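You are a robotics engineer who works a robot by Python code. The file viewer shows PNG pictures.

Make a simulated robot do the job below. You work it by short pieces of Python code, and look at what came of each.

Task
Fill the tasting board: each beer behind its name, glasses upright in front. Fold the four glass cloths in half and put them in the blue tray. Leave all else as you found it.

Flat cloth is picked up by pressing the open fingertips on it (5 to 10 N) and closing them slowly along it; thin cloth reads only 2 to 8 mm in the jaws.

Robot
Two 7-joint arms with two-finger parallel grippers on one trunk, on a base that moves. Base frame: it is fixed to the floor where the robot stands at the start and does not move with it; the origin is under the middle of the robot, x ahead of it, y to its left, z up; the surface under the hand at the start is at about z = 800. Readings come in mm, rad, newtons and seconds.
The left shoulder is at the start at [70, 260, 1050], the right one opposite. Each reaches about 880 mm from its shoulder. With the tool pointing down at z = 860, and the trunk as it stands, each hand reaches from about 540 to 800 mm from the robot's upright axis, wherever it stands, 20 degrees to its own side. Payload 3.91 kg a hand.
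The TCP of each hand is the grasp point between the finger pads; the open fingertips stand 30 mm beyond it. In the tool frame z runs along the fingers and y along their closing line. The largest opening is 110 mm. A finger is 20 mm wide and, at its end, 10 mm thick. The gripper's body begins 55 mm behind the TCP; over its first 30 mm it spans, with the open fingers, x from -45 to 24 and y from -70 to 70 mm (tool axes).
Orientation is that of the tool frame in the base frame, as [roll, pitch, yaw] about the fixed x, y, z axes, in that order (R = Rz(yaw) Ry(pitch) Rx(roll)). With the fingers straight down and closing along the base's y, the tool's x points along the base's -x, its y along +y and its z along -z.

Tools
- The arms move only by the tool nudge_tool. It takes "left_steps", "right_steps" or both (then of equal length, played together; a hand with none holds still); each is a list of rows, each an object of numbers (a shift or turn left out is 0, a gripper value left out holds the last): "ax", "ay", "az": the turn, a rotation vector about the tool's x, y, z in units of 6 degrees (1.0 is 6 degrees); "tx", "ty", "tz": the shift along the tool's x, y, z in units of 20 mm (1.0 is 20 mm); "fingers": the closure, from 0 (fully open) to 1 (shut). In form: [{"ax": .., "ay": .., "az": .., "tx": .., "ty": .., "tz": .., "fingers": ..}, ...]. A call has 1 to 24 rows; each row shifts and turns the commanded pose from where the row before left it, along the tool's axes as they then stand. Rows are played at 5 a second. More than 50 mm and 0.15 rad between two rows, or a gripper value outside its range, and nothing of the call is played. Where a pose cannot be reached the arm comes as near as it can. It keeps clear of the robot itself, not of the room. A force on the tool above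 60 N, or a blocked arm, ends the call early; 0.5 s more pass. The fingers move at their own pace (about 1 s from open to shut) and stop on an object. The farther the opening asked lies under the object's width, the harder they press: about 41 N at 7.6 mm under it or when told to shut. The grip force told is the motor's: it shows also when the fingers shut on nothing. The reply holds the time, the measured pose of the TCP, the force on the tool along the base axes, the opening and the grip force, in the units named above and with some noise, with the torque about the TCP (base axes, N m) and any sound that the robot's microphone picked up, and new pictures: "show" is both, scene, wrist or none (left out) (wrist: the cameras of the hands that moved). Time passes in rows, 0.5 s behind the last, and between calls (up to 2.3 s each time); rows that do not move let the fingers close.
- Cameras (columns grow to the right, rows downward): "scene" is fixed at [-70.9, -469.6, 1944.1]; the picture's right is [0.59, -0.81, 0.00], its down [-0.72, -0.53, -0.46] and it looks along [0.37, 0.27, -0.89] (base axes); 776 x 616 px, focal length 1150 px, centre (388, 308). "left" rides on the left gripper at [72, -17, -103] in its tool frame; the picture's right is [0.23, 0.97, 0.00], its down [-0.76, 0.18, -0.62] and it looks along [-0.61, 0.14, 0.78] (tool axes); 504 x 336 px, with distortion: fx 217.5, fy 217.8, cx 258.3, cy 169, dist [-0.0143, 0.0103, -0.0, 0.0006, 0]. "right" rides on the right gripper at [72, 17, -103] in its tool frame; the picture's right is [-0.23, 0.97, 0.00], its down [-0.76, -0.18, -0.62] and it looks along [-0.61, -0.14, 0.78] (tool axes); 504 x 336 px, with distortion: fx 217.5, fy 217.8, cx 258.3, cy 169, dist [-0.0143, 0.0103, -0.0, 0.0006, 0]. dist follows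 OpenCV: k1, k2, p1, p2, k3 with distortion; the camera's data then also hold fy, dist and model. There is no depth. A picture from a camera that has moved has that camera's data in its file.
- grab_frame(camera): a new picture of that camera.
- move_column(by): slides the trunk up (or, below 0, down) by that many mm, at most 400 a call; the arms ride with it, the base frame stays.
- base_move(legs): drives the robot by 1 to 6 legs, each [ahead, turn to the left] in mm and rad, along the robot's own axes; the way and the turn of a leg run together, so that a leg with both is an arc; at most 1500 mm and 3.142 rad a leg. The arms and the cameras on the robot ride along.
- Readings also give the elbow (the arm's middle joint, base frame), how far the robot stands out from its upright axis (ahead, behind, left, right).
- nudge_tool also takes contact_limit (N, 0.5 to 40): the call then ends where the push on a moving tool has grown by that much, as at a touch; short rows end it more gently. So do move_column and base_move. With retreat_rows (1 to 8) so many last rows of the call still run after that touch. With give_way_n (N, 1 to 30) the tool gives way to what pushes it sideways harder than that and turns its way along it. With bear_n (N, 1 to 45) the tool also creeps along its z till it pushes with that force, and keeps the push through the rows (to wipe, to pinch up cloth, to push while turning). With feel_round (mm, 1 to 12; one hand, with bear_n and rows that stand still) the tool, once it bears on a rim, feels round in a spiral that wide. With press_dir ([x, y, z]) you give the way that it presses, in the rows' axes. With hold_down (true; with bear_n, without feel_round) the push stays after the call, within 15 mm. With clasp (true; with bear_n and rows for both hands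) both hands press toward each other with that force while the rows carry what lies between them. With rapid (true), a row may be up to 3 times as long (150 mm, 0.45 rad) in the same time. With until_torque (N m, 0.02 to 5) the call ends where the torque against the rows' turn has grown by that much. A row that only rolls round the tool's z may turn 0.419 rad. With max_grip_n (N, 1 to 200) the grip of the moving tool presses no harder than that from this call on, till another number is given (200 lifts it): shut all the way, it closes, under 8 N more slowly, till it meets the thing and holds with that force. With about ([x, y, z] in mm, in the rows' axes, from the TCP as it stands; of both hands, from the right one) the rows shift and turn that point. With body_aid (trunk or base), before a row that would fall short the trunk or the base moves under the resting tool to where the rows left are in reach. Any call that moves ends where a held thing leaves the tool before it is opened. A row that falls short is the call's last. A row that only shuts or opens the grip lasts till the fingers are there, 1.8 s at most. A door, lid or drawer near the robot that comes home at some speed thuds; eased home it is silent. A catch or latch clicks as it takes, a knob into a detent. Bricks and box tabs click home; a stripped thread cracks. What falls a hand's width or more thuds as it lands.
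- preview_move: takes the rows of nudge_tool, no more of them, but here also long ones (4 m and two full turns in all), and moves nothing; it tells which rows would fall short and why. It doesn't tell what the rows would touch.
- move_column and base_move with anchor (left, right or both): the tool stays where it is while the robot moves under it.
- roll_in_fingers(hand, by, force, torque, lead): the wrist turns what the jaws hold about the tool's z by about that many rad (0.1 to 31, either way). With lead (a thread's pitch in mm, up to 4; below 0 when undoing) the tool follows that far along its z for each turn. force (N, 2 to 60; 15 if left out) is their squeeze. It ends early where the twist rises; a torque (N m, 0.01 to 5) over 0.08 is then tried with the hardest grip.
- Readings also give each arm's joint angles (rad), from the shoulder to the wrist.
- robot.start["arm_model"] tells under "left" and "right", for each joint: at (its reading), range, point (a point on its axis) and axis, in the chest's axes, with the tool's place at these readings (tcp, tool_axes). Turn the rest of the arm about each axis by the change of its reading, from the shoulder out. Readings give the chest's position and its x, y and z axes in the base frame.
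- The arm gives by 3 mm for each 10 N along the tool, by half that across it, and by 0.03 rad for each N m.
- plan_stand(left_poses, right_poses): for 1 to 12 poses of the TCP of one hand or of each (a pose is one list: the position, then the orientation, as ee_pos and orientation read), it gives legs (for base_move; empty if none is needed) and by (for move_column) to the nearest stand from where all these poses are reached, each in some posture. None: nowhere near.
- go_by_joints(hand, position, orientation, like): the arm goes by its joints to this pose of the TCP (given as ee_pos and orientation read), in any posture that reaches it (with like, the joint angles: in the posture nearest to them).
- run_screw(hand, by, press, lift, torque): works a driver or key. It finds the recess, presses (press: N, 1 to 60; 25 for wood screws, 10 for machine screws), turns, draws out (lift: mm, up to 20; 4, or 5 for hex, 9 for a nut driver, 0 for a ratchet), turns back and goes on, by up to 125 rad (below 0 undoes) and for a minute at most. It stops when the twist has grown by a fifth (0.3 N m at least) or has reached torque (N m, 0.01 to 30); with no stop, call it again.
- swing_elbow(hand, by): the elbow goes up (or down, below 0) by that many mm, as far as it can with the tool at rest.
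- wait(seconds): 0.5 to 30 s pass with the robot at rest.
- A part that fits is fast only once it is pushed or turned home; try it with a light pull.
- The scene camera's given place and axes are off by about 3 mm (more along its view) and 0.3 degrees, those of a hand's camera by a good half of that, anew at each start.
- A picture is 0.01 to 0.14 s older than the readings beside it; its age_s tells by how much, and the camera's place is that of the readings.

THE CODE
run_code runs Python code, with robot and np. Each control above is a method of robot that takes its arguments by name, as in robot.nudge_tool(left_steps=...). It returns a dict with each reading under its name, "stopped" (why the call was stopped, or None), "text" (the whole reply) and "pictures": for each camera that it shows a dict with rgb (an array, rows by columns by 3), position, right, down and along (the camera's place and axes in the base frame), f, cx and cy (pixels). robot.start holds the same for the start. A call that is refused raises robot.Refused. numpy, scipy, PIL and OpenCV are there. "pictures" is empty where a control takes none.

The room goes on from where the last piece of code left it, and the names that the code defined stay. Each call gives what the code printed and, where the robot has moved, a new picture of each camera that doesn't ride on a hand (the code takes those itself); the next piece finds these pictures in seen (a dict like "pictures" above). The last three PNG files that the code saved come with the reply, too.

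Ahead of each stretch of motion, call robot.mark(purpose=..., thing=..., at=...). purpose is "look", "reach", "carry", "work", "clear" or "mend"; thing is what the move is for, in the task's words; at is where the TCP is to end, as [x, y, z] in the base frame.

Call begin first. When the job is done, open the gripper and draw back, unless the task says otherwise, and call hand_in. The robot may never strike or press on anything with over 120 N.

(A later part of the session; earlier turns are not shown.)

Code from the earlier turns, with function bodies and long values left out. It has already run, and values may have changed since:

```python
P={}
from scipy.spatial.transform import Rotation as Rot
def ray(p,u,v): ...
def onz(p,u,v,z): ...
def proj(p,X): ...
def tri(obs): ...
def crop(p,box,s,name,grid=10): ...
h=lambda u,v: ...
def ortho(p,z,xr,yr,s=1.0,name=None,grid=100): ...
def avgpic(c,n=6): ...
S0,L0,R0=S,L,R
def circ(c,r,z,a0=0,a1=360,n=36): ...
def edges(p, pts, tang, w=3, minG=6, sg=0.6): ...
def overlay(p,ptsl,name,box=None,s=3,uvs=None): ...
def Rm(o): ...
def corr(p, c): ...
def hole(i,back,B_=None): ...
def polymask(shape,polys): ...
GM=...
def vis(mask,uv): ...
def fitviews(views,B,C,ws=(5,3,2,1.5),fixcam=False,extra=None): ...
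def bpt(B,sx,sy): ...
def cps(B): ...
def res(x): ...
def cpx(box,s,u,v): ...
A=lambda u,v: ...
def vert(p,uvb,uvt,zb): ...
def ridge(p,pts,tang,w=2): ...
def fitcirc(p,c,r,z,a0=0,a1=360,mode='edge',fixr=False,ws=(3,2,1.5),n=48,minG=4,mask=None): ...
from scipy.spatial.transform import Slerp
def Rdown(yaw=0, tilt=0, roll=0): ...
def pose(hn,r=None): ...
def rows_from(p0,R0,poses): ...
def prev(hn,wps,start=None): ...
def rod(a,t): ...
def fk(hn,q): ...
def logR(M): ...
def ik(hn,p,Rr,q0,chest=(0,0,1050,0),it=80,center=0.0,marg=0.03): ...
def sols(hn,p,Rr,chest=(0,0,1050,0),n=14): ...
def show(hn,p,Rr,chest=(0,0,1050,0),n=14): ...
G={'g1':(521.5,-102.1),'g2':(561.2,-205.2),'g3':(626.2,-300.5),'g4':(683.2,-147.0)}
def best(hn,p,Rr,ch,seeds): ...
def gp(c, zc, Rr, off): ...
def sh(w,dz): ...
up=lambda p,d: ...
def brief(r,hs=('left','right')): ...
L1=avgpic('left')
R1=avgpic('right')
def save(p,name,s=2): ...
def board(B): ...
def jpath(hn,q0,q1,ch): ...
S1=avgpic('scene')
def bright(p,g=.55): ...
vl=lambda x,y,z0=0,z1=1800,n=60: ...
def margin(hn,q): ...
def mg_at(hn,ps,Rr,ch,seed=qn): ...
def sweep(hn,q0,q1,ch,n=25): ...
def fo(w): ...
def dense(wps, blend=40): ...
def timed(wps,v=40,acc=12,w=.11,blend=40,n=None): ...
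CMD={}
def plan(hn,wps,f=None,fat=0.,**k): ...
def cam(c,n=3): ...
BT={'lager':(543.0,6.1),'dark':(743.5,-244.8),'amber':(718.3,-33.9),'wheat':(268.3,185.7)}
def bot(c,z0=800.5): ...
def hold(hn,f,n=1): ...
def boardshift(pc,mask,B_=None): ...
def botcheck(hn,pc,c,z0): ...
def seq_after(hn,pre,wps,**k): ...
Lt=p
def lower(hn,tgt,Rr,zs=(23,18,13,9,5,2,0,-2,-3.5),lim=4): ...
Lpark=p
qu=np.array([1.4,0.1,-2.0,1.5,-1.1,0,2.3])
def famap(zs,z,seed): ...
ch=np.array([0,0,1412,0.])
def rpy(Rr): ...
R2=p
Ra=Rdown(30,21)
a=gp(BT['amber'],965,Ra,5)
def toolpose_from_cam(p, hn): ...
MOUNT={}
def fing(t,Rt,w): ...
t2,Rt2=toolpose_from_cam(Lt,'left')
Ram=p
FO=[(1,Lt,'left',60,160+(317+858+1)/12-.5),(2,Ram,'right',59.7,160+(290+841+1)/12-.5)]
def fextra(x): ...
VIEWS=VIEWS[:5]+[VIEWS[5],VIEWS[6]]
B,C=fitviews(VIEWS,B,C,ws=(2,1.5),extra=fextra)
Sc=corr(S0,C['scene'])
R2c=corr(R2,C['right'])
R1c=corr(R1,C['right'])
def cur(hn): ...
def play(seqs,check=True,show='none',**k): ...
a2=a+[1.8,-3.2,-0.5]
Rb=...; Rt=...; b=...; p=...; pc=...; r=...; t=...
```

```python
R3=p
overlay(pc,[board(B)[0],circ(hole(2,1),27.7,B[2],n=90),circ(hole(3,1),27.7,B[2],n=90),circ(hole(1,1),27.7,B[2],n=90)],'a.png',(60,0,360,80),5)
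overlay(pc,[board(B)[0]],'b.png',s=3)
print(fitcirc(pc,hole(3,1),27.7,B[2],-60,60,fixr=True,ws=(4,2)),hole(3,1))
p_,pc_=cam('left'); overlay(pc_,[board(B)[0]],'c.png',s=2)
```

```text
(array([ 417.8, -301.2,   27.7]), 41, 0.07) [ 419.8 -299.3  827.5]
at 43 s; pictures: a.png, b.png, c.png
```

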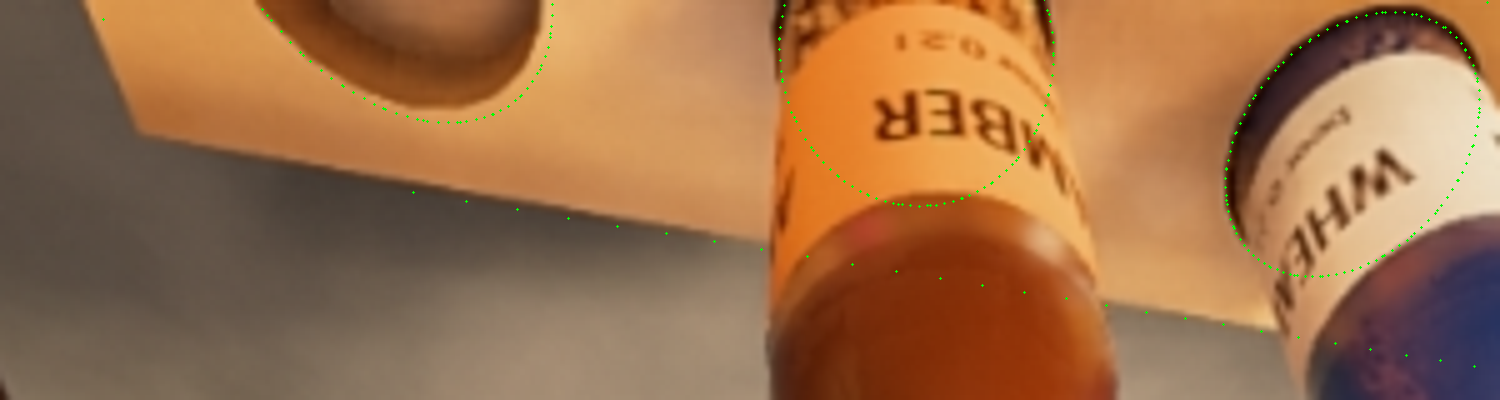

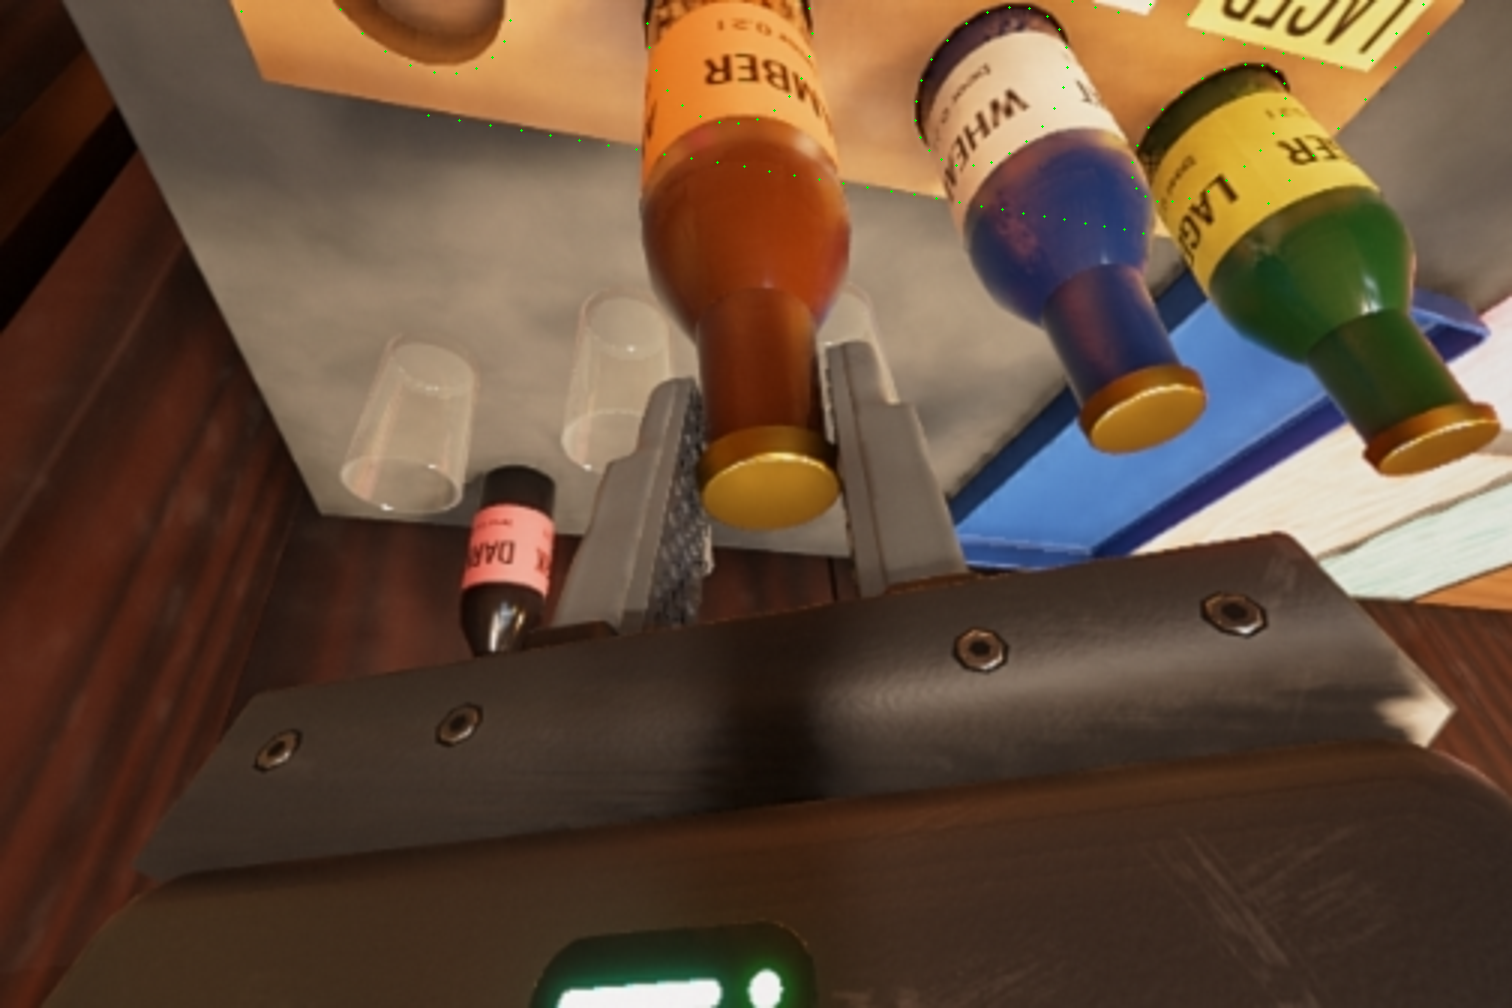

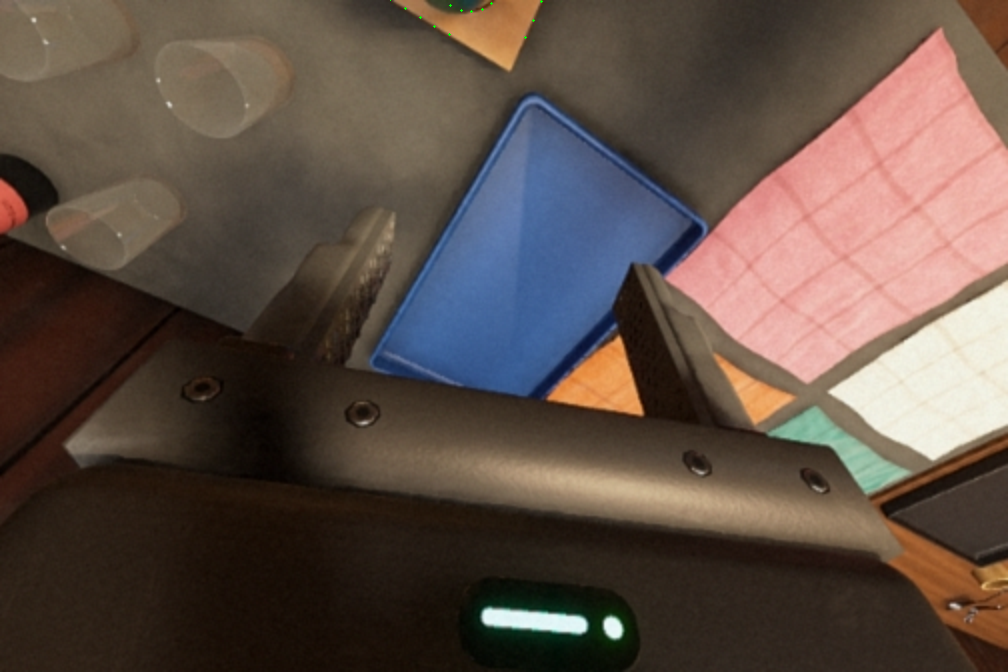

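```python
b2=b+[0.4,0.3,0]
robot.mark(purpose='carry',thing='amber beer',at=b2.tolist())
dz=lower('right',b2,Rb,zs=(23,18,13,9,5,2,0,-2,-4,-5))
if dz<3.5:
    t,Rt=cur('right')
    robot.mark(purpose='clear',thing='amber beer',at=t.tolist())
    r=play({'right':hold('right',fo(60))})
    Rc_=Rdown(20,21); c=gp((742.5,-244.8),965,Rc_,5)
    robot.mark(purpose='reach',thing='dark beer',at=c.tolist())
    r=play({'right':plan('right',[(up(t,62),Rt,30),(c-Rc_[:,2]*55,Rc_,45),(c,Rc_)],v=40,acc=10)})
    p,pc=cam('right'); overlay(pc,bot((742.5,-244.8)),'a.png',s=2); botcheck('right',pc,(742.5,-244.8),800.5)
    t,Rt=toolpose_from_cam(p,'right'); print(t+5*Rt[:,2])
```

```text
t 45.6 stopped stopped in row 9 (right hand): the force on the tool changed by as much as was asked; the commanded pose now lies on the row's line, as far along as the tool got | chest [0.9, -0.3, 1410.1] | base [-1.3, 1.2, 0.0]
  right [400.8, -204.4, 979.1] [3.14, 0.363, -2.527] F [-0.6, -0.2, -2.1] w 28.1 g 31.8 q [1.31, 0.72, -2.02, 2.18, -0.8, -0.74, 2.15]
  ! right joints allow a turn about the tool's z of: [0.873, -5.061]
  ! stopped in row 9 (right hand): the force on the tool changed by as much as was asked; the commanded pose now lies on the row's line, as far along as the tool got
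   err right [0.6 0.4 6.4] [-0.001, 0.004, 0.004] rows 10
height over the seat 1.4
t 46.4 stopped None | chest [0.2, -0.1, 1410.2] | base [-1.3, 1.2, 0.0]
  right [400.0, -205.1, 979.0] [3.14, 0.365, -2.527] F [-0.2, -0.4, 0.2] w 60.0 g 0.1 q [1.3, 0.72, -2.02, 2.18, -0.8, -0.74, 2.14]
  ! right joints allow a turn about the tool's z of: [0.873, -5.061]
   err right [-0.2 -0.3 -0.1] [0.0, 0.002, 0.004] rows 1
t 49.8 stopped None | chest [0.5, 0.1, 1410.0] | base [-1.3, 1.2, 0.0]
  right [741.1, -243.6, 970.8] [3.135, 0.367, -2.791] F [-0.1, -0.5, 0.3] w 60.0 g 0.1 q [1.33, 0.2, -1.98, 0.56, -0.75, 0.2, 1.76]
  ! right joints allow a turn about the tool's z of: [5.76, -5.236]
   err right [0.3 1.8 1.1] [0.006, 0.002, 0.004] rows 15
foot (array([ 742.5, -244.8,   25.7]), 0, 0.0)
label lo (array([ 743.4, -246.2,   26.2]), 16, 0.08)
label hi (array([ 743.3, -246.1,   26.2]), 23, 0.05)
cap (array([ 748.5, -244.9,   13.3]), 22, 0.1)
[ 742.6 -242.9  966.2]
at 50 s; pictures: scene, a.png
```

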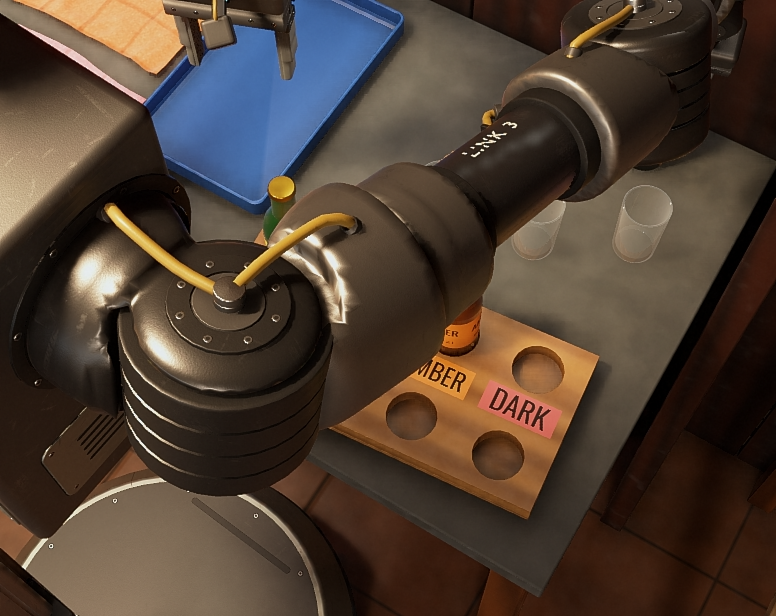

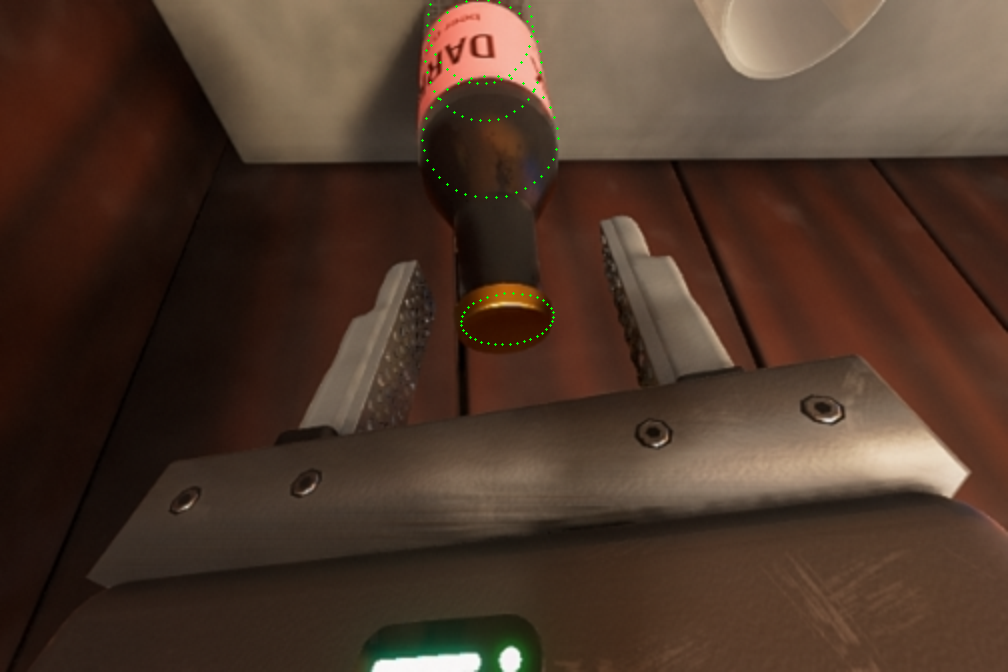

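```python
c2=c+[0.8,-3.1,-0.5]
robot.mark(purpose='reach',thing='dark beer',at=c2.tolist())
r=play({'right':[(c2,Rc_,fo(45)),(c2,Rc_,1.0)]},max_grip_n=35)
if 20<r['right_gripper_width']<31:
    Rd=Rdown(22,21); d=gp((418.3,-300.9),973.5,Rd,5)
    robot.mark(purpose='carry',thing='dark beer',at=d.tolist())
    r=play({'right':plan('right',[(up(c2,112),Rc_,25),(up(d,102)+[85,5,0],Rd,45),(up(d,50),Rd,20),(up(d,28),Rd)],v=34,acc=8)})
    p,pc=cam('right'); t,Rt=toolpose_from_cam(p,'right'); ax=t+5*Rt[:,2]; print(ax); botcheck('right',pc,ax[:2],ax[2]-165)
    print('amber hole',fitcirc(pc,hole(2,1),27.7,B[2],190,290,fixr=True,ws=(3,2)),hole(2,1))
    overlay(pc,bot(ax[:2],ax[2]-165)+[board(B)[0],circ(hole(3,1),27.7,B[2],n=90)],'a.png',(100,0,420,200),4)
```

```text
t 51.1 stopped None | chest [0.3, 0.3, 1410.0] | base [-1.3, 1.2, 0.0]
  right [742.1, -247.0, 969.7] [3.136, 0.367, -2.789] F [-0.2, -0.1, 0.6] w 28.1 g 22.7 q [1.33, 0.2, -1.98, 0.53, -0.74, 0.21, 1.75]
  ! right joints allow a turn about the tool's z of: [5.76, -5.236]
   err right [0.5 1.5 0.5] [0.005, 0.001, 0.006] rows 2
t 55.2 stopped None | chest [0.5, -0.5, 1410.1] | base [-1.3, 1.2, 0.0]
  right [417.1, -301.7, 1006.0] [-3.14, 0.366, -2.752] F [-0.2, -0.2, -3.4] w 28.1 g 32.2 q [1.36, 0.99, -1.97, 2.2, -0.82, -0.66, 2.15]
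  ! right joints allow a turn about the tool's z of: [0.873, -5.061]
   err right [ 0.5 -0.1 -0.2] [-0.002, -0.0, 0.005] rows 18
[ 418.6 -301.1 1001.3]
foot (array([ 418.6, -301.1,   25.7]), 0, 0.0)
label lo (array([ 418.3, -301.9,   26.2]), 10, 0.11)
label hi (array([ 418.4, -301.7,   26.2]), 24, 0.09)
cap (array([ 425.2, -300. ,   13.3]), 6, 0.02)
amber hole (array([ 400.9, -203.9,   27.7]), 9, 0.05) [ 402.3 -203.1  827.5]
at 55 s; pictures: scene, a.png
```

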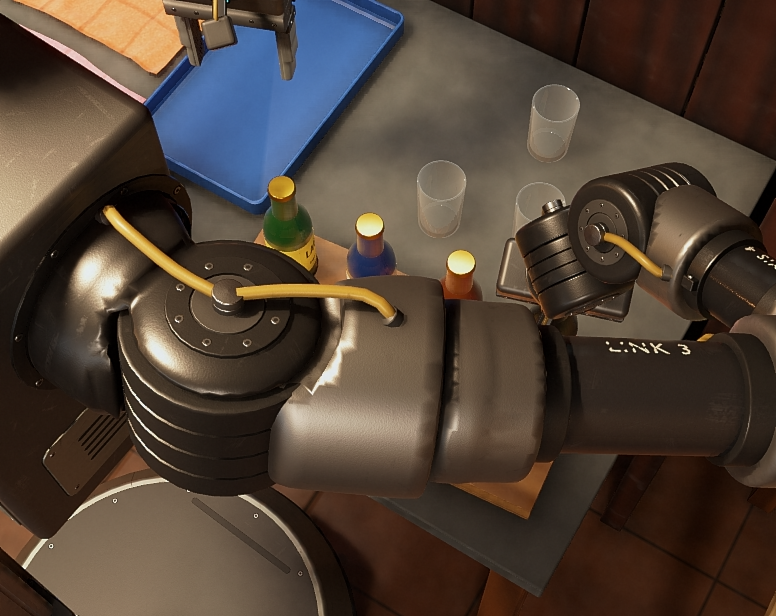

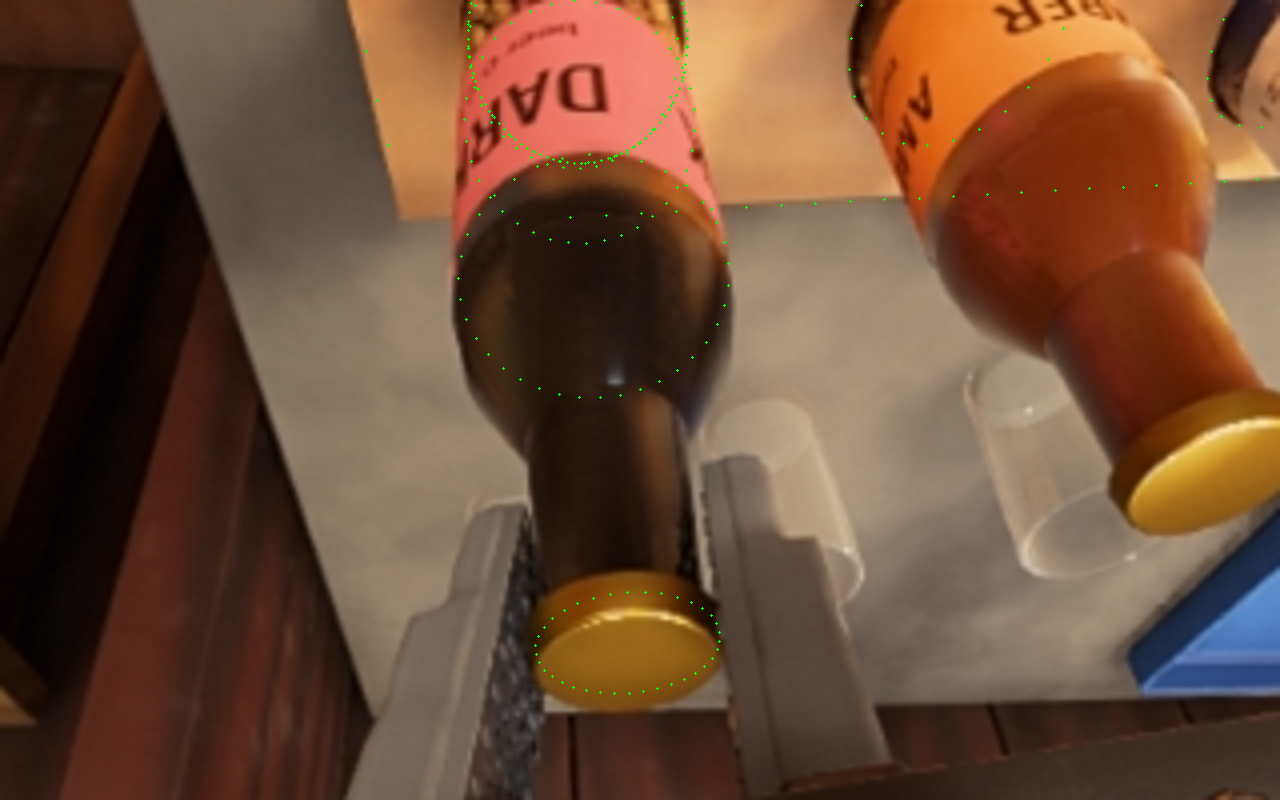

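```python
d2=d+[0.3,1.1,0]
robot.mark(purpose='carry',thing='dark beer',at=d2.tolist())
dz=lower('right',d2,Rd,zs=(23,18,13,9,5,2,0,-2,-4,-5))
if dz<3.5:
    t,Rt=cur('right')
    robot.mark(purpose='clear',thing='dark beer',at=t.tolist())
    r=play({'right':hold('right',fo(78))})
G={'g1':(521.8,-100.6),'g2':(561.3,-203.8),'g3':(625.2,-299.7),'g4':(682.6,-146.0)}
eb=np.array([np.cos(np.radians(B[3])),np.sin(np.radians(B[3])),0])
def glass_way(g,i,R1_,R2_,zg=862):
    a=gp(G[g],zg,R1_,0); b=gp(hole(i,0),zg+8,R2_,0); bk=hole(i,1); top=zg+195
    o=np.array([bk[0],bk[1],top])
    return a,b,[(up(a,75),R1_),(a,R1_),(up(a,100),R1_),(o+eb*50,R2_),(o-eb*45,R2_),(np.array([b[0],b[1],top-50]),R2_),(b,R2_),(up(b,70),R2_),(np.array([b[0],b[1],1010]),R2_),(o-[0,0,25],R2_)]
t,Rt=cur('right')
for t3,t4,y1,y2 in ((5,12,25,30),(5,12,30,45),(0,12,40,60),(10,15,30,45)):
    w=[(up(t,60),Rt)]+glass_way('g3',3,Rdown(y1,t3),Rdown(y2,t3))[2]+glass_way('g4',2,Rdown(y1,t4),Rdown(y2+10,t4))[2]
    print(t3,t4,y1,y2,prev('right',w)['text'])
for t1,t2,y1,y2 in ((0,10,10,10),(0,15,0,0),(0,10,-10,0),(0,15,-20,-10)):
    w=glass_way('g1',0,Rdown(20,t1),Rdown(10,t1))[2]+glass_way('g2',1,Rdown(y1,t2),Rdown(y2,t2))[2]
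    print(t1,t2,y1,y2,prev('left',w)['text'])
```

```text
t 57.6 stopped stopped in row 9 (right hand): the force on the tool changed by as much as was asked; the commanded pose now lies on the row's line, as far along as the tool got | chest [0.8, -0.6, 1410.1] | base [-1.3, 1.2, 0.0]
  right [417.7, -300.3, 978.0] [-3.142, 0.365, -2.752] F [-0.5, -0.4, -2.4] w 28.1 g 32.2 q [1.28, 0.97, -1.97, 2.14, -0.73, -0.68, 2.06]
  ! right joints allow a turn about the tool's z of: [0.873, -5.061]
  ! stopped in row 9 (right hand): the force on the tool changed by as much as was asked; the commanded pose now lies on the row's line, as far along as the tool got
   err right [0.8 0.2 4.8] [-0.0, 0.002, 0.006] rows 10
height over the seat -0.2
t 58.4 stopped None | chest [0.2, -0.2, 1410.2] | base [-1.3, 1.2, 0.0]
  right [417.5, -299.5, 977.8] [3.142, 0.367, -2.752] F [-0.3, -0.3, 0.2] w 78.3 g 0.1 q [1.27, 0.97, -1.97, 2.14, -0.73, -0.68, 2.06]
  ! right joints allow a turn about the tool's z of: [0.873, -5.061]
   err right [ 0.6  1.  -0.2] [-0.0, -0.001, 0.005] rows 1
5 12 25 30 right hand would fall short: row 13 (row 13: joint 3 at its end (1 is at the shoulder); short by 11.0 mm and 0.0 rad; another posture of the arm reaches the last pose; with body_aid the robot looks for a place from which the rows are in reach)
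5 12 30 45 right hand would fall short: row 13 (row 13: joint 3 at its end (1 is at the shoulder); short by 11.0 mm and 0.0 rad; another posture of the arm reaches the last pose; with body_aid the robot looks for a place from which the rows are in reach)
0 12 40 60 right hand would fall short: row 13 (row 13: joint 3 at its end (1 is at the shoulder); short by 16.0 mm and 0.0 rad; another posture of the arm reaches the last pose; with body_aid the robot looks for a place from which the rows are in reach)
10 15 30 45 every row is in reach
0 10 10 10 left hand would fall short: row 1, 2, 3, 11, 12, 13, 14, 15, 16, 17, 18, 19, 20 (row 1: joint 2, 7 at its end (1 is at the shoulder); short by 16.0 mm and 0.0 rad; another posture of the arm reaches the last pose; with body_aid the robot looks for a place from which the rows are in reach)
0 15 0 0 left hand would fall short: row 1, 2, 3, 11, 12, 13, 14, 15, 16, 17, 18, 19, 20 (row 1: joint 2, 7 at its end (1 is at the shoulder); short by 16.0 mm and 0.0 rad; another posture of the arm reaches the last pose; with body_aid the robot looks for a place from which the rows are in reach)
0 10 -10 0 left hand would fall short: row 1, 2, 3, 11, 12, 13, 14, 16, 17, 18, 19, 20 (row 1: joint 2, 7 at its end (1 is at the shoulder); short by 16.0 mm and 0.0 rad; another posture of the arm reaches the last pose; with body_aid the robot looks for a place from which the rows are in reach)
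0 15 -20 -10 left hand would fall short: row 1, 2, 3, 11, 12, 13, 14, 16, 17, 18, 19, 20 (row 1: joint 2, 7 at its end (1 is at the shoulder); short by 16.0 mm and 0.0 rad; another posture of the arm reaches the last pose; with body_aid the robot looks for a place from which the rows are in reach)
at 58 s; pictures: scene
```

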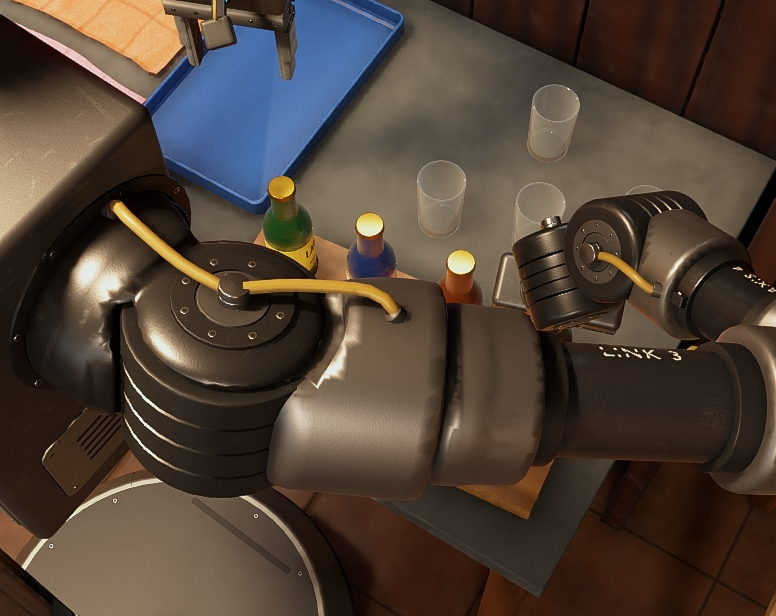

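```python
def boxpts(x,y,z,st=10):
    g=np.meshgrid(*[np.linspace(a,b,max(2,int((b-a)/st)+1)) for a,b in (x,y,z)],indexing='ij'); return np.stack([v.ravel() for v in g],1)
def handpts(hn,w):
    sg=1 if hn=='right' else -1
    o=[boxpts((-48,28),(-74,74),(-110,-55)),boxpts((52,92),(17*sg-20,17*sg+20),(-123,-83)),boxpts((-10,10),(w/2,w/2+20),(-55,30),8),boxpts((-10,10),(-w/2-20,-w/2),(-55,30),8)]
    o+=[circ((0,0),r_,z,n=16) for r_,z in ((45,-120),(60,-150),(70,-190))]
    return np.concatenate(o)
def d_cyl(X,c,prof):
    # prof: list of (z0,z1,r)
    rr=np.hypot(X[:,0]-c[0],X[:,1]-c[1]); d=np.full(len(X),1e9)
    for z0,z1,r_ in prof: d=np.minimum(d,np.hypot(np.maximum(rr-r_,0),np.maximum(np.maximum(z0-X[:,2],X[:,2]-z1),0)))
    return d.min()
BP=[(808,925,26.3),(925,945,21),(945,983,14.5)]
def clear(hn,poses,w,held=None,glasses=()):
    H=handpts(hn,w); out={}
    for p_,Rr,*_ in poses:
        X=p_+H@Rr.T
        if held is not None: X=np.concatenate([X]+[circ(p_,26,p_[2]+dz_,n=24) for dz_ in held])
        d={f'b{i}':d_cyl(X,hole(i,1),BP) for i in range(4)}
        d.update({f'g{j}':d_cyl(X,c,[(800,z1,26.5)]) for j,(c,z1) in enumerate(glasses)})
        d['part']=np.hypot(np.maximum(595-X[:,0],0),np.maximum(X[:,1]+412-(X[:,0]-595).clip(0)*.09,0)).min()
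        for k,v in d.items(): out[k]=min(out.get(k,1e9),round(float(v)))
    return out
def carry_wps(a,R1_,b,R2_,i):
    bk=hole(i,1); top=a[2]+196; o=np.array([bk[0],bk[1],top]); Rm_=Slerp([0,1],Rot.from_matrix([R1_,R2_]))(.6).as_matrix()
    dxy=o+eb*55-a; dxy[2]=0
    return [(up(a,125)+dxy*.05,R1_,50),(o+eb*55+dxy*-.15,Rm_,40),(np.array([b[0],b[1],top]),R2_,48),(up(b,27),R2_)]
def back_wps(b,R2_,i,a,R1_):
    bk=hole(i,1); o=np.array([bk[0],bk[1],1040.]); Rm_=Slerp([0,1],Rot.from_matrix([R2_,R1_]))(.4).as_matrix()
    return [(np.array([b[0],b[1],1040.]),R2_,50),(o+eb*40,Rm_,50),(up(a,150),R1_,70),(a,R1_)]
JOB=[('g3',3,Rdown(25,10),Rdown(30,10)),('g4',2,Rdown(30,15),Rdown(42,15)),('g2',1,Rdown(30,8),Rdown(48,8)),('g1',0,Rdown(40,8),Rdown(52,8))]
t,Rt=cur('right'); allw=[(up(t,60),Rt)]; left_=dict(G); placed=[]; lastb=None
for g,i,R1_,R2_ in JOB:
    a=gp(G[g],862,R1_,0); b=gp(hole(i,0),870,R2_,0); left_.pop(g); oth=[(c,886) for c in left_.values()]+[(c,894) for c in placed]
    if lastb is None: w0=[(t,Rt),(up(t,65),Rt,30),(up(a,150),R1_,70),(a,R1_)]
    else: w0=[(lastb[0],lastb[1])]+back_wps(*lastb,a,R1_)
    ps=timed(w0,v=10)[0]; print(g,'reach',clear('right',ps[8:],78,None,oth),len(timed(w0,v=42,acc=11)[0]))
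    w1=[(a,R1_)]+carry_wps(a,R1_,b,R2_,i); ps=timed(w1+[(b,R2_)],v=10)[0]; print('   carry',clear('right',ps,52,(-62,-30,0,23),oth),len(timed(w1,v=38,acc=9)[0]),'open',clear('right',[(b,R2_)],78,None,oth))
    allw+=[x[:2] for x in w0[1:]+w1[1:]]+[(b,R2_)]; placed.append(hole(i,0)); lastb=(b,R2_,i)
print(len(allw)); print(prev('right',allw[:19])['text']); print(prev('right',allw[:1]+allw[18+2:])['text'])
```

```text
g3 reach {'b0': 229, 'b1': 133, 'b2': 43, 'b3': 34, 'g0': 127, 'g1': 29, 'g2': 74, 'part': 24} 13
   carry {'b0': 205, 'b1': 122, 'b2': 61, 'b3': 13, 'g0': 129, 'g1': 37, 'g2': 78, 'part': 24} 20 open {'b0': 205, 'b1': 122, 'b2': 69, 'b3': 36, 'g0': 228, 'g1': 211, 'g2': 343, 'part': 215}
g4 reach {'b0': 213, 'b1': 123, 'b2': 36, 'b3': 34, 'g0': 65, 'g1': 32, 'g2': 34, 'part': 100} 20
   carry {'b0': 139, 'b1': 58, 'b2': 13, 'b3': 40, 'g0': 67, 'g1': 40, 'g2': 22, 'part': 153} 21 open {'b0': 139, 'b1': 84, 'b2': 33, 'b3': 40, 'g0': 195, 'g1': 177, 'g2': 15, 'part': 273}
g2 reach {'b0': 125, 'b1': 38, 'b2': 30, 'b3': 40, 'g0': 24, 'g1': 42, 'g2': 34, 'part': 127} 17
   carry {'b0': 68, 'b1': 13, 'b2': 32, 'b3': 44, 'g0': 34, 'g1': 94, 'g2': 27, 'part': 128} 20 open {'b0': 78, 'b1': 19, 'b2': 42, 'b3': 119, 'g0': 146, 'g1': 94, 'g2': 23, 'part': 351}
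g1 reach {'b0': 39, 'b1': 21, 'b2': 29, 'b3': 107, 'g0': 126, 'g1': 44, 'g2': 34, 'part': 234} 17
   carry {'b0': 13, 'b1': 24, 'b2': 32, 'b3': 108, 'g0': 177, 'g1': 96, 'g2': 27, 'part': 235} 19 open {'b0': 14, 'b1': 43, 'b2': 117, 'b3': 204, 'g0': 191, 'g1': 96, 'g2': 27, 'part': 426}
36
right hand would fall short: row 16, 19 (row 16: joint 3, 4 at its end (1 is at the shoulder); short by 36.0 mm and 0.017 rad; the last pose is in reach with the trunk moved by -400.0 mm; with body_aid the robot looks for a place from which the rows are in reach)
right hand would fall short: row 6, 15, 16, 17 (row 6: joint 3, 4 at its end (1 is at the shoulder); short by 7.0 mm and 0.0 rad; another posture of the arm reaches the last pose; with body_aid the robot looks for a place from which the rows are in reach)
at 58 s; pictures: scene
```

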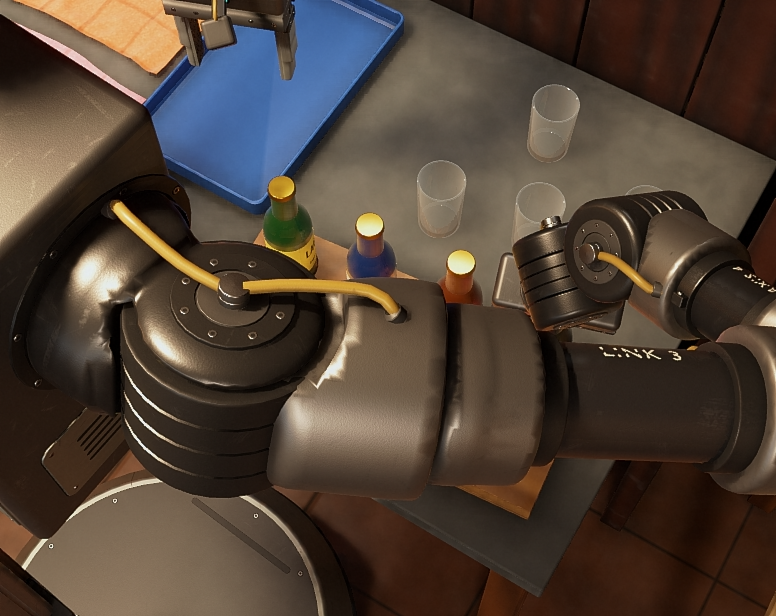

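```python
S1c=corr(S1,C['scene'])
print('partition foot',onz(S1c,600,520.5,0),onz(S1c,620,530.5,0))
print('table corner',onz(S1c,540,594,800),'front edge',onz(S1c,330,466,800))
JOB=[('g3',3,Rdown(0,8),Rdown(30,8)),('g4',2,Rdown(25,15),Rdown(42,15)),('g2',1,Rdown(25,5),Rdown(48,5)),('g1',0,Rdown(40,6),Rdown(52,6))]
def sub(ps,k): return ps[k-1::k]+([ps[-1]] if len(ps)%k else [])
for j,(g,i,R1_,R2_) in enumerate(JOB):
    a=gp(G[g],862,R1_,0); b=gp(hole(i,0),870,R2_,0); t,Rt=cur('right')
    w1=[(a,R1_)]+carry_wps(a,R1_,b,R2_,i); ps=timed(w1+[(b,R2_)],v=38,acc=9)[0]
    nx=JOB[min(j+1,3)]; a2=gp(G[nx[0]],862,nx[2],0); ps2=timed([(b,R2_)]+back_wps(b,R2_,i,a2,nx[2]),v=42,acc=11)[0]
    w=[(up(t,65),Rt),(up(a,150),R1_),(a,R1_)]+ps[6:-3]+[ps[-1]]+ps2[3:10]
    print(g,len(w),prev('right',w[:24])['text'],clear('right',ps,52,(-62,-30,0,23)),clear('right',ps2,78))
    q,e,er,pts=ik('right',a,R1_,qu,ch,center=.3); print('   elbow,j5,j6',pts[3:6].round().tolist())
ortho(S1c,250,(-350,350),(-400,400),1,'a.png');
```

```text
partition foot [ 607.5 -416.7    0. ] [ 612.8 -453.7    0. ]
table corner [ 229.3 -429.4  800. ] front edge [ 211.6 -180.9  800. ]
g3 22 every row is in reach {'b0': 204, 'b1': 120, 'b2': 61, 'b3': 13, 'part': 32} {'b0': 204, 'b1': 121, 'b2': 37, 'b3': 35, 'part': 100}
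   elbow,j5,j6 [[378.0, -361.0, 1215.0], [590.0, -332.0, 1120.0], [599.0, -300.0, 1050.0]]
g4 24 right hand would fall short: row 12 (row 12: joint 3, 4 at its end (1 is at the shoulder); short by 13.0 mm and 0.0 rad; another posture of the arm reaches the last pose; with body_aid the robot looks for a place from which the rows are in reach) {'b0': 139, 'b1': 59, 'b2': 13, 'b3': 40, 'part': 155} {'b0': 126, 'b1': 40, 'b2': 31, 'b3': 42, 'part': 130}
   elbow,j5,j6 [[396.0, -199.0, 1228.0], [592.0, -155.0, 1107.0], [638.0, -167.0, 1046.0]]
g2 22 every row is in reach {'b0': 70, 'b1': 13, 'b2': 33, 'b3': 51, 'part': 131} {'b0': 39, 'b1': 18, 'b2': 33, 'b3': 109, 'part': 236}
   elbow,j5,j6 [[380.0, -361.0, 1218.0], [556.0, -239.0, 1123.0], [546.0, -211.0, 1051.0]]
g1 22 right hand would fall short: row 8, 9, 10, 11, 12, 13, 14, 15, 16, 17, 18, 19, 20, 21 (row 8: the arm would meet the other arm; short by 37.0 mm and 0.017 rad; another posture of the arm reaches the last pose; with body_aid the robot looks for a place from which the rows are in reach) {'b0': 12, 'b1': 26, 'b2': 35, 'b3': 110, 'part': 236} {'b0': 16, 'b1': 23, 'b2': 33, 'b3': 109, 'part': 236}
   elbow,j5,j6 [[386.0, -309.0, 1207.0], [526.0, -143.0, 1120.0], [507.0, -113.0, 1051.0]]
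at 58 s; pictures: scene, a.png
```

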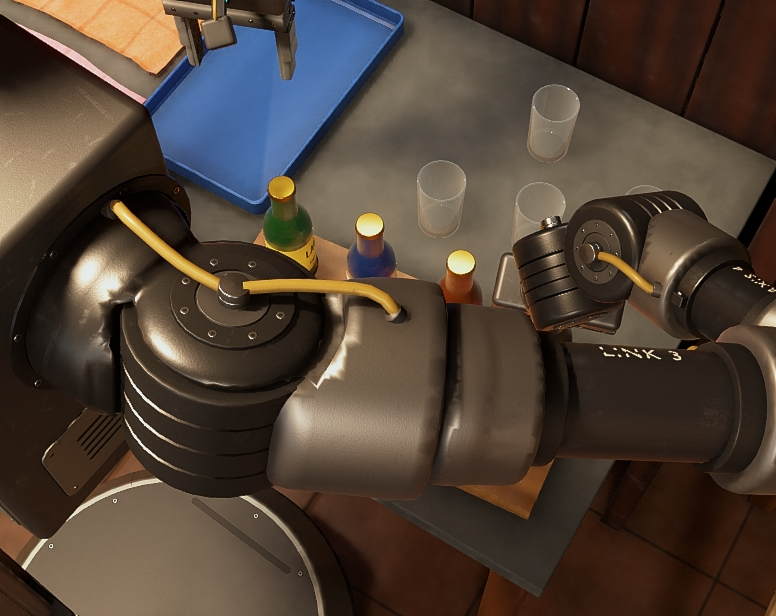

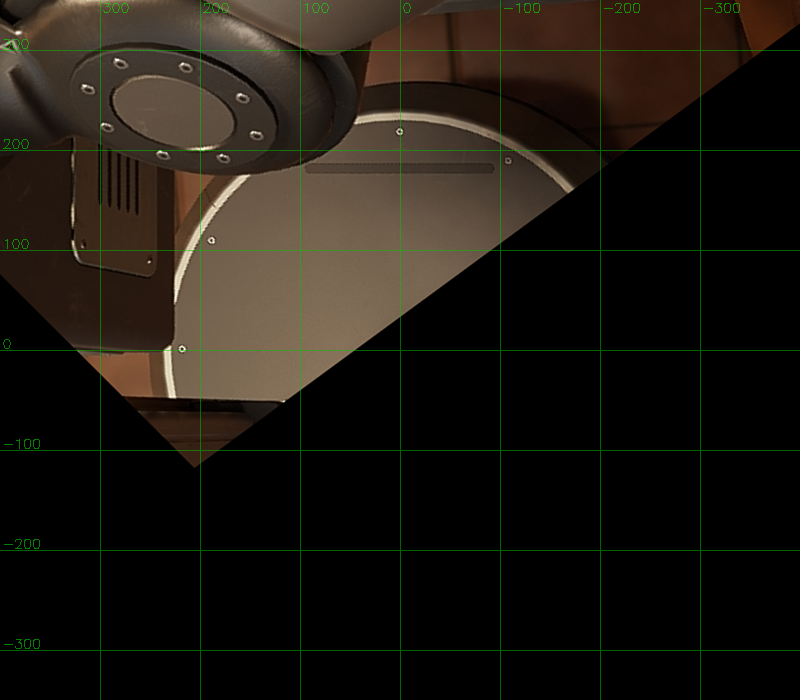

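```python
def carry_wps(a,R1_,b,R2_,i):
    bk=hole(i,1); top=a[2]+204; o=np.array([bk[0],bk[1],top]); Rm_=Slerp([0,1],Rot.from_matrix([R1_,R2_]))(.6).as_matrix()
    dxy=o+eb*55-a; dxy[2]=0
    return [(up(a,135)+dxy*.05,R1_,50),(o+eb*55+dxy*-.15,Rm_,40),(np.array([b[0],b[1],top]),R2_,48),(up(b,27),R2_)]
JOB=[('g3',3,Rdown(0,6),Rdown(30,6)),('g2',2,Rdown(25,3),Rdown(42,3)),('g1',1,Rdown(40,6),Rdown(48,6)),('g4',0,Rdown(25,15),Rdown(50,15))]
g,i,R1_,R2_=JOB[0]; a=gp(G[g],862,R1_,0); t,Rt=cur('right')
sr=plan('right',[(up(t,68),Rt,30),(up(a,150),R1_,70),(a,R1_)],v=38,acc=9); print(clear('right',sr[3:],78,None,[(G[k],886) for k in ('g1','g2','g4')]))
sl=plan('left',[((440,300,1130),Rdown(60))],n=len(sr))
robot.mark(purpose='reach',thing='glass',at=a.tolist())
r=play({'right':sr,'left':sl})
def glasscheck(pc,c,z0):
    va=np.degrees(np.arctan2(pc['position'][1]-c[1],pc['position'][0]-c[0]))
    t_=fitcirc(pc,c,25.8,z0+85,va-70,va+70,mode='ridge',fixr=True,ws=(5,3,2)); b_=fitcirc(pc,c,23.5,z0,va-70,va+70,mode='ridge',fixr=True,ws=(3,2)); print('rim',t_,'foot',b_); return t_[0][:2],b_[0][:2]
p,pc=cam('right'); glasscheck(pc,G[g],800); print(toolpose_from_cam(p,'right')[0])
overlay(pc,[circ(G[g],25.8,885),circ(G[g],23.5,800)],'a.png',s=2)
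L2,L2c=cam('left'); save(L2,'b.png')
```

```text
{'b0': 224, 'b1': 129, 'b2': 39, 'b3': 34, 'g0': 120, 'g1': 30, 'g2': 65, 'part': 32}
t 61.8 stopped None | chest [0.3, 0.2, 1410.5] | base [-1.3, 1.2, 0.0]
  right [625.2, -297.6, 862.3] [3.138, 0.103, -3.14] F [-0.1, -0.3, 0.0] w 78.3 g 0.1 q [1.19, 0.3, -2.0, 0.71, -0.84, 0.09, 2.11]
  left [439.2, 301.8, 1129.5] [-3.135, -0.004, -2.098] F [-0.2, -0.1, -0.1] w 79.5 g 0.1 q [1.84, 0.78, -2.05, 2.14, -1.22, 0.01, -2.35]
  ! left joints allow a turn about the tool's z of: [0.698, -5.236]
  ! right joints allow a turn about the tool's z of: [5.585, -5.411]
   err right [0.  2.1 0.3] [0.004, 0.002, 0.002] rows 15
   err left [-0.8  1.8 -0.5] [-0.007, -0.004, -0.004] rows 15
rim (array([ 628.1, -302. ,   25.8]), 44, 0.11) foot (array([ 628.5, -302.4,   24.2]), 48, 0.03)
[ 625.2 -297.6  862.3]
at 62 s; pictures: scene, a.png, b.png
```

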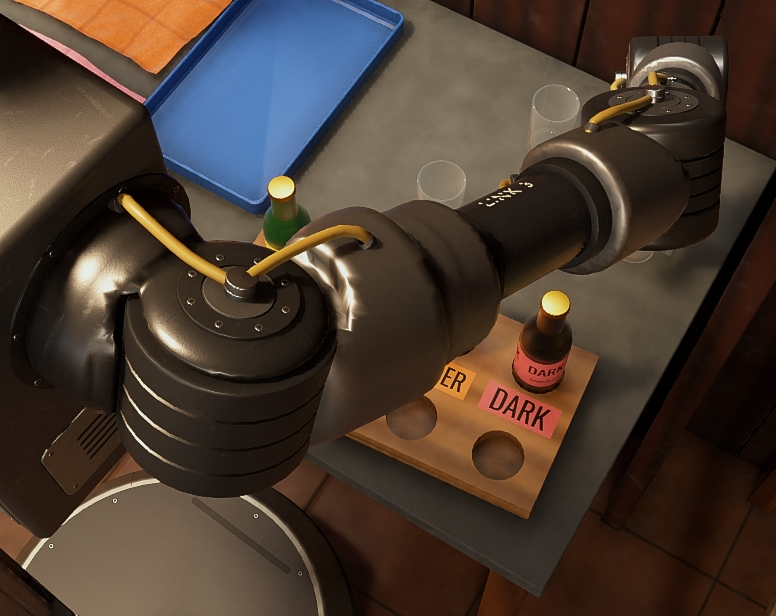

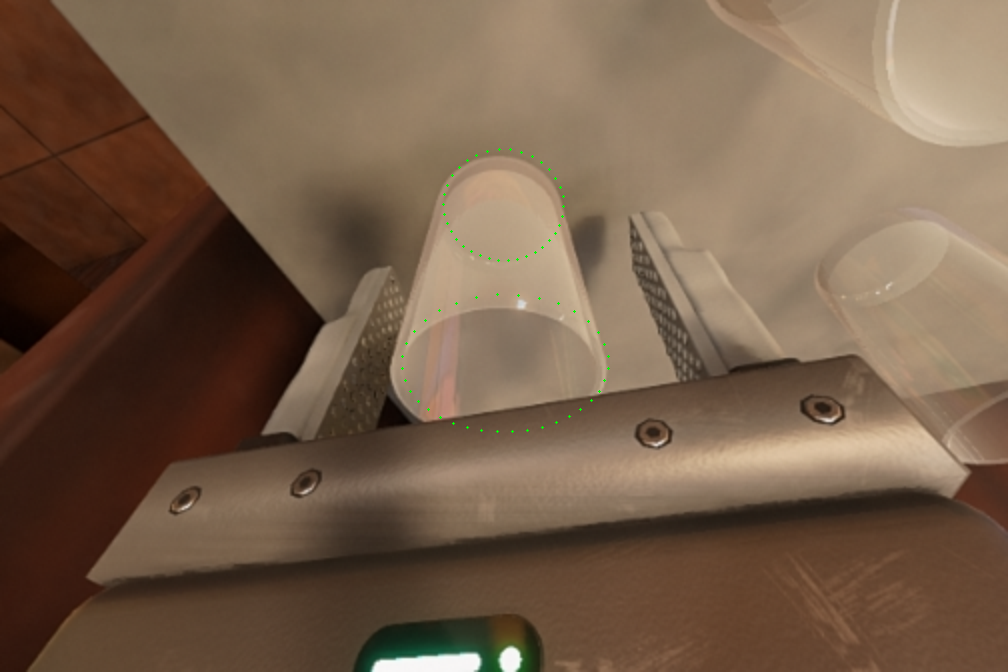

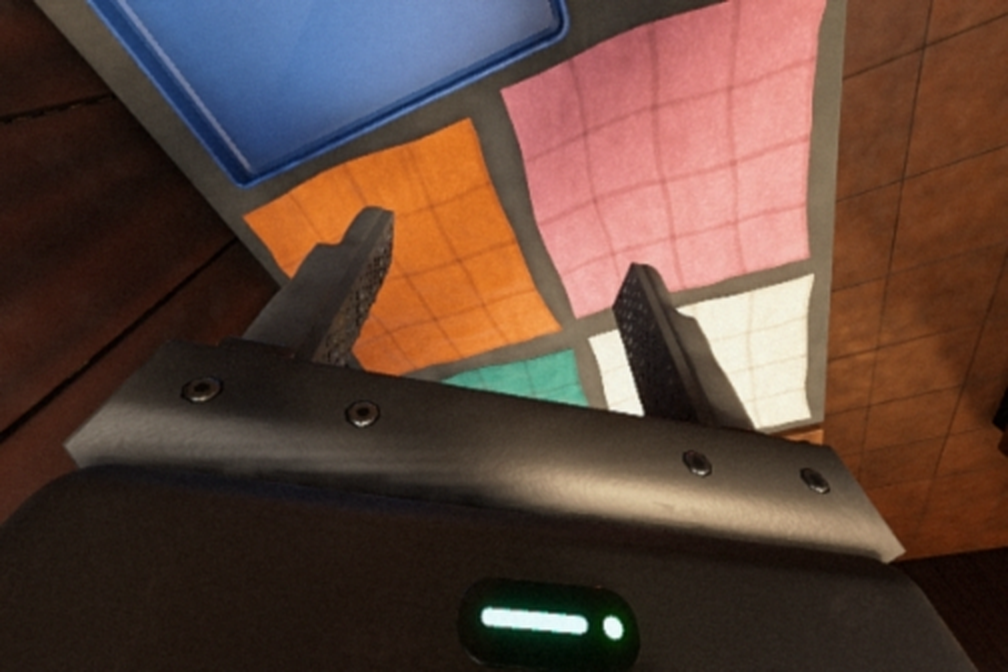

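```python
def carry_glass(a2,R1_,i,R2_,off=(-1,-1,0)):
    b=gp(hole(i,0),870,R2_,0)+off
    robot.mark(purpose='carry',thing='glass',at=b.tolist())
    s=plan('right',carry_wps(a2,R1_,b,R2_,i),v=34,acc=8); print(clear('right',s,52,(-62,-30,0,23)))
    r=play({'right':s})
    p,pc=cam('right'); t,Rt=toolpose_from_cam(p,'right'); print('tcp',t); glasscheck(pc,t[:2],t[2]-62.3)
    va=np.degrees(np.arctan2(pc['position'][1]-t[1],pc['position'][0]-t[0]))
    print('hole',fitcirc(pc,hole(i,0),26.8,B[2],va-80,va+80,fixr=True,ws=(3,2,1.5)),hole(i,0),boardshift(pc,GM['right']|polymask((336,504),[[(215,70),(290,70),(350,220),(150,220)]])))
    overlay(pc,[circ(t,25.8,t[2]+22.7),circ(t,23.5,t[2]-62.3),board(B)[0]],'a.png',(120,20,400,220),4)
    return b
a2=a+[1.8,-4.4,0]
robot.mark(purpose='reach',thing='glass',at=a2.tolist())
r=play({'right':[(a2,R1_,fo(66)),(a2,R1_,1.0)]},max_grip_n=15)
if 45<r['right_gripper_width']<56: b=carry_glass(a2,R1_,i,R2_)
```

```text
t 64.5 stopped None | chest [0.2, 0.2, 1410.5] | base [-1.3, 1.2, 0.0]
  right [627.7, -302.1, 862.4] [3.138, 0.099, -3.14] F [-0.4, 0.0, 0.7] w 52.5 g 12.0 q [1.18, 0.29, -2.0, 0.67, -0.85, 0.11, 2.09]
  ! right joints allow a turn about the tool's z of: [5.585, -5.411]
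   err right [0.7 2.  0.4] [0.004, 0.006, 0.002] rows 2
{'b0': 206, 'b1': 124, 'b2': 66, 'b3': 21, 'part': 27}
t 69.3 stopped None | chest [0.3, -0.1, 1410.2] | base [-1.3, 1.2, 0.0]
  right [315.5, -318.8, 897.2] [3.138, 0.103, -2.618] F [0.0, -0.1, -1.1] w 52.5 g 12.3 q [1.07, 0.94, -2.0, 2.08, -0.8, -0.68, 1.96]
  ! right joints allow a turn about the tool's z of: [1.047, -5.061]
   err right [0.8 0.5 0.2] [0.002, 0.003, 0.0] rows 22
tcp [ 315.3 -318.7  897. ]
rim (array([ 316.2, -318.9,   25.8]), 42, 0.1) foot (array([ 315.4, -318.9,   23.5]), 42, 0.19)
hole (array([ 314.1, -319.9,   26.8]), 48, 0.1) [ 315.7 -318.3  827.5] (array([-1. , -1.6,  2. ]), 64, 0.2)
at 69 s; pictures: scene, a.png
```

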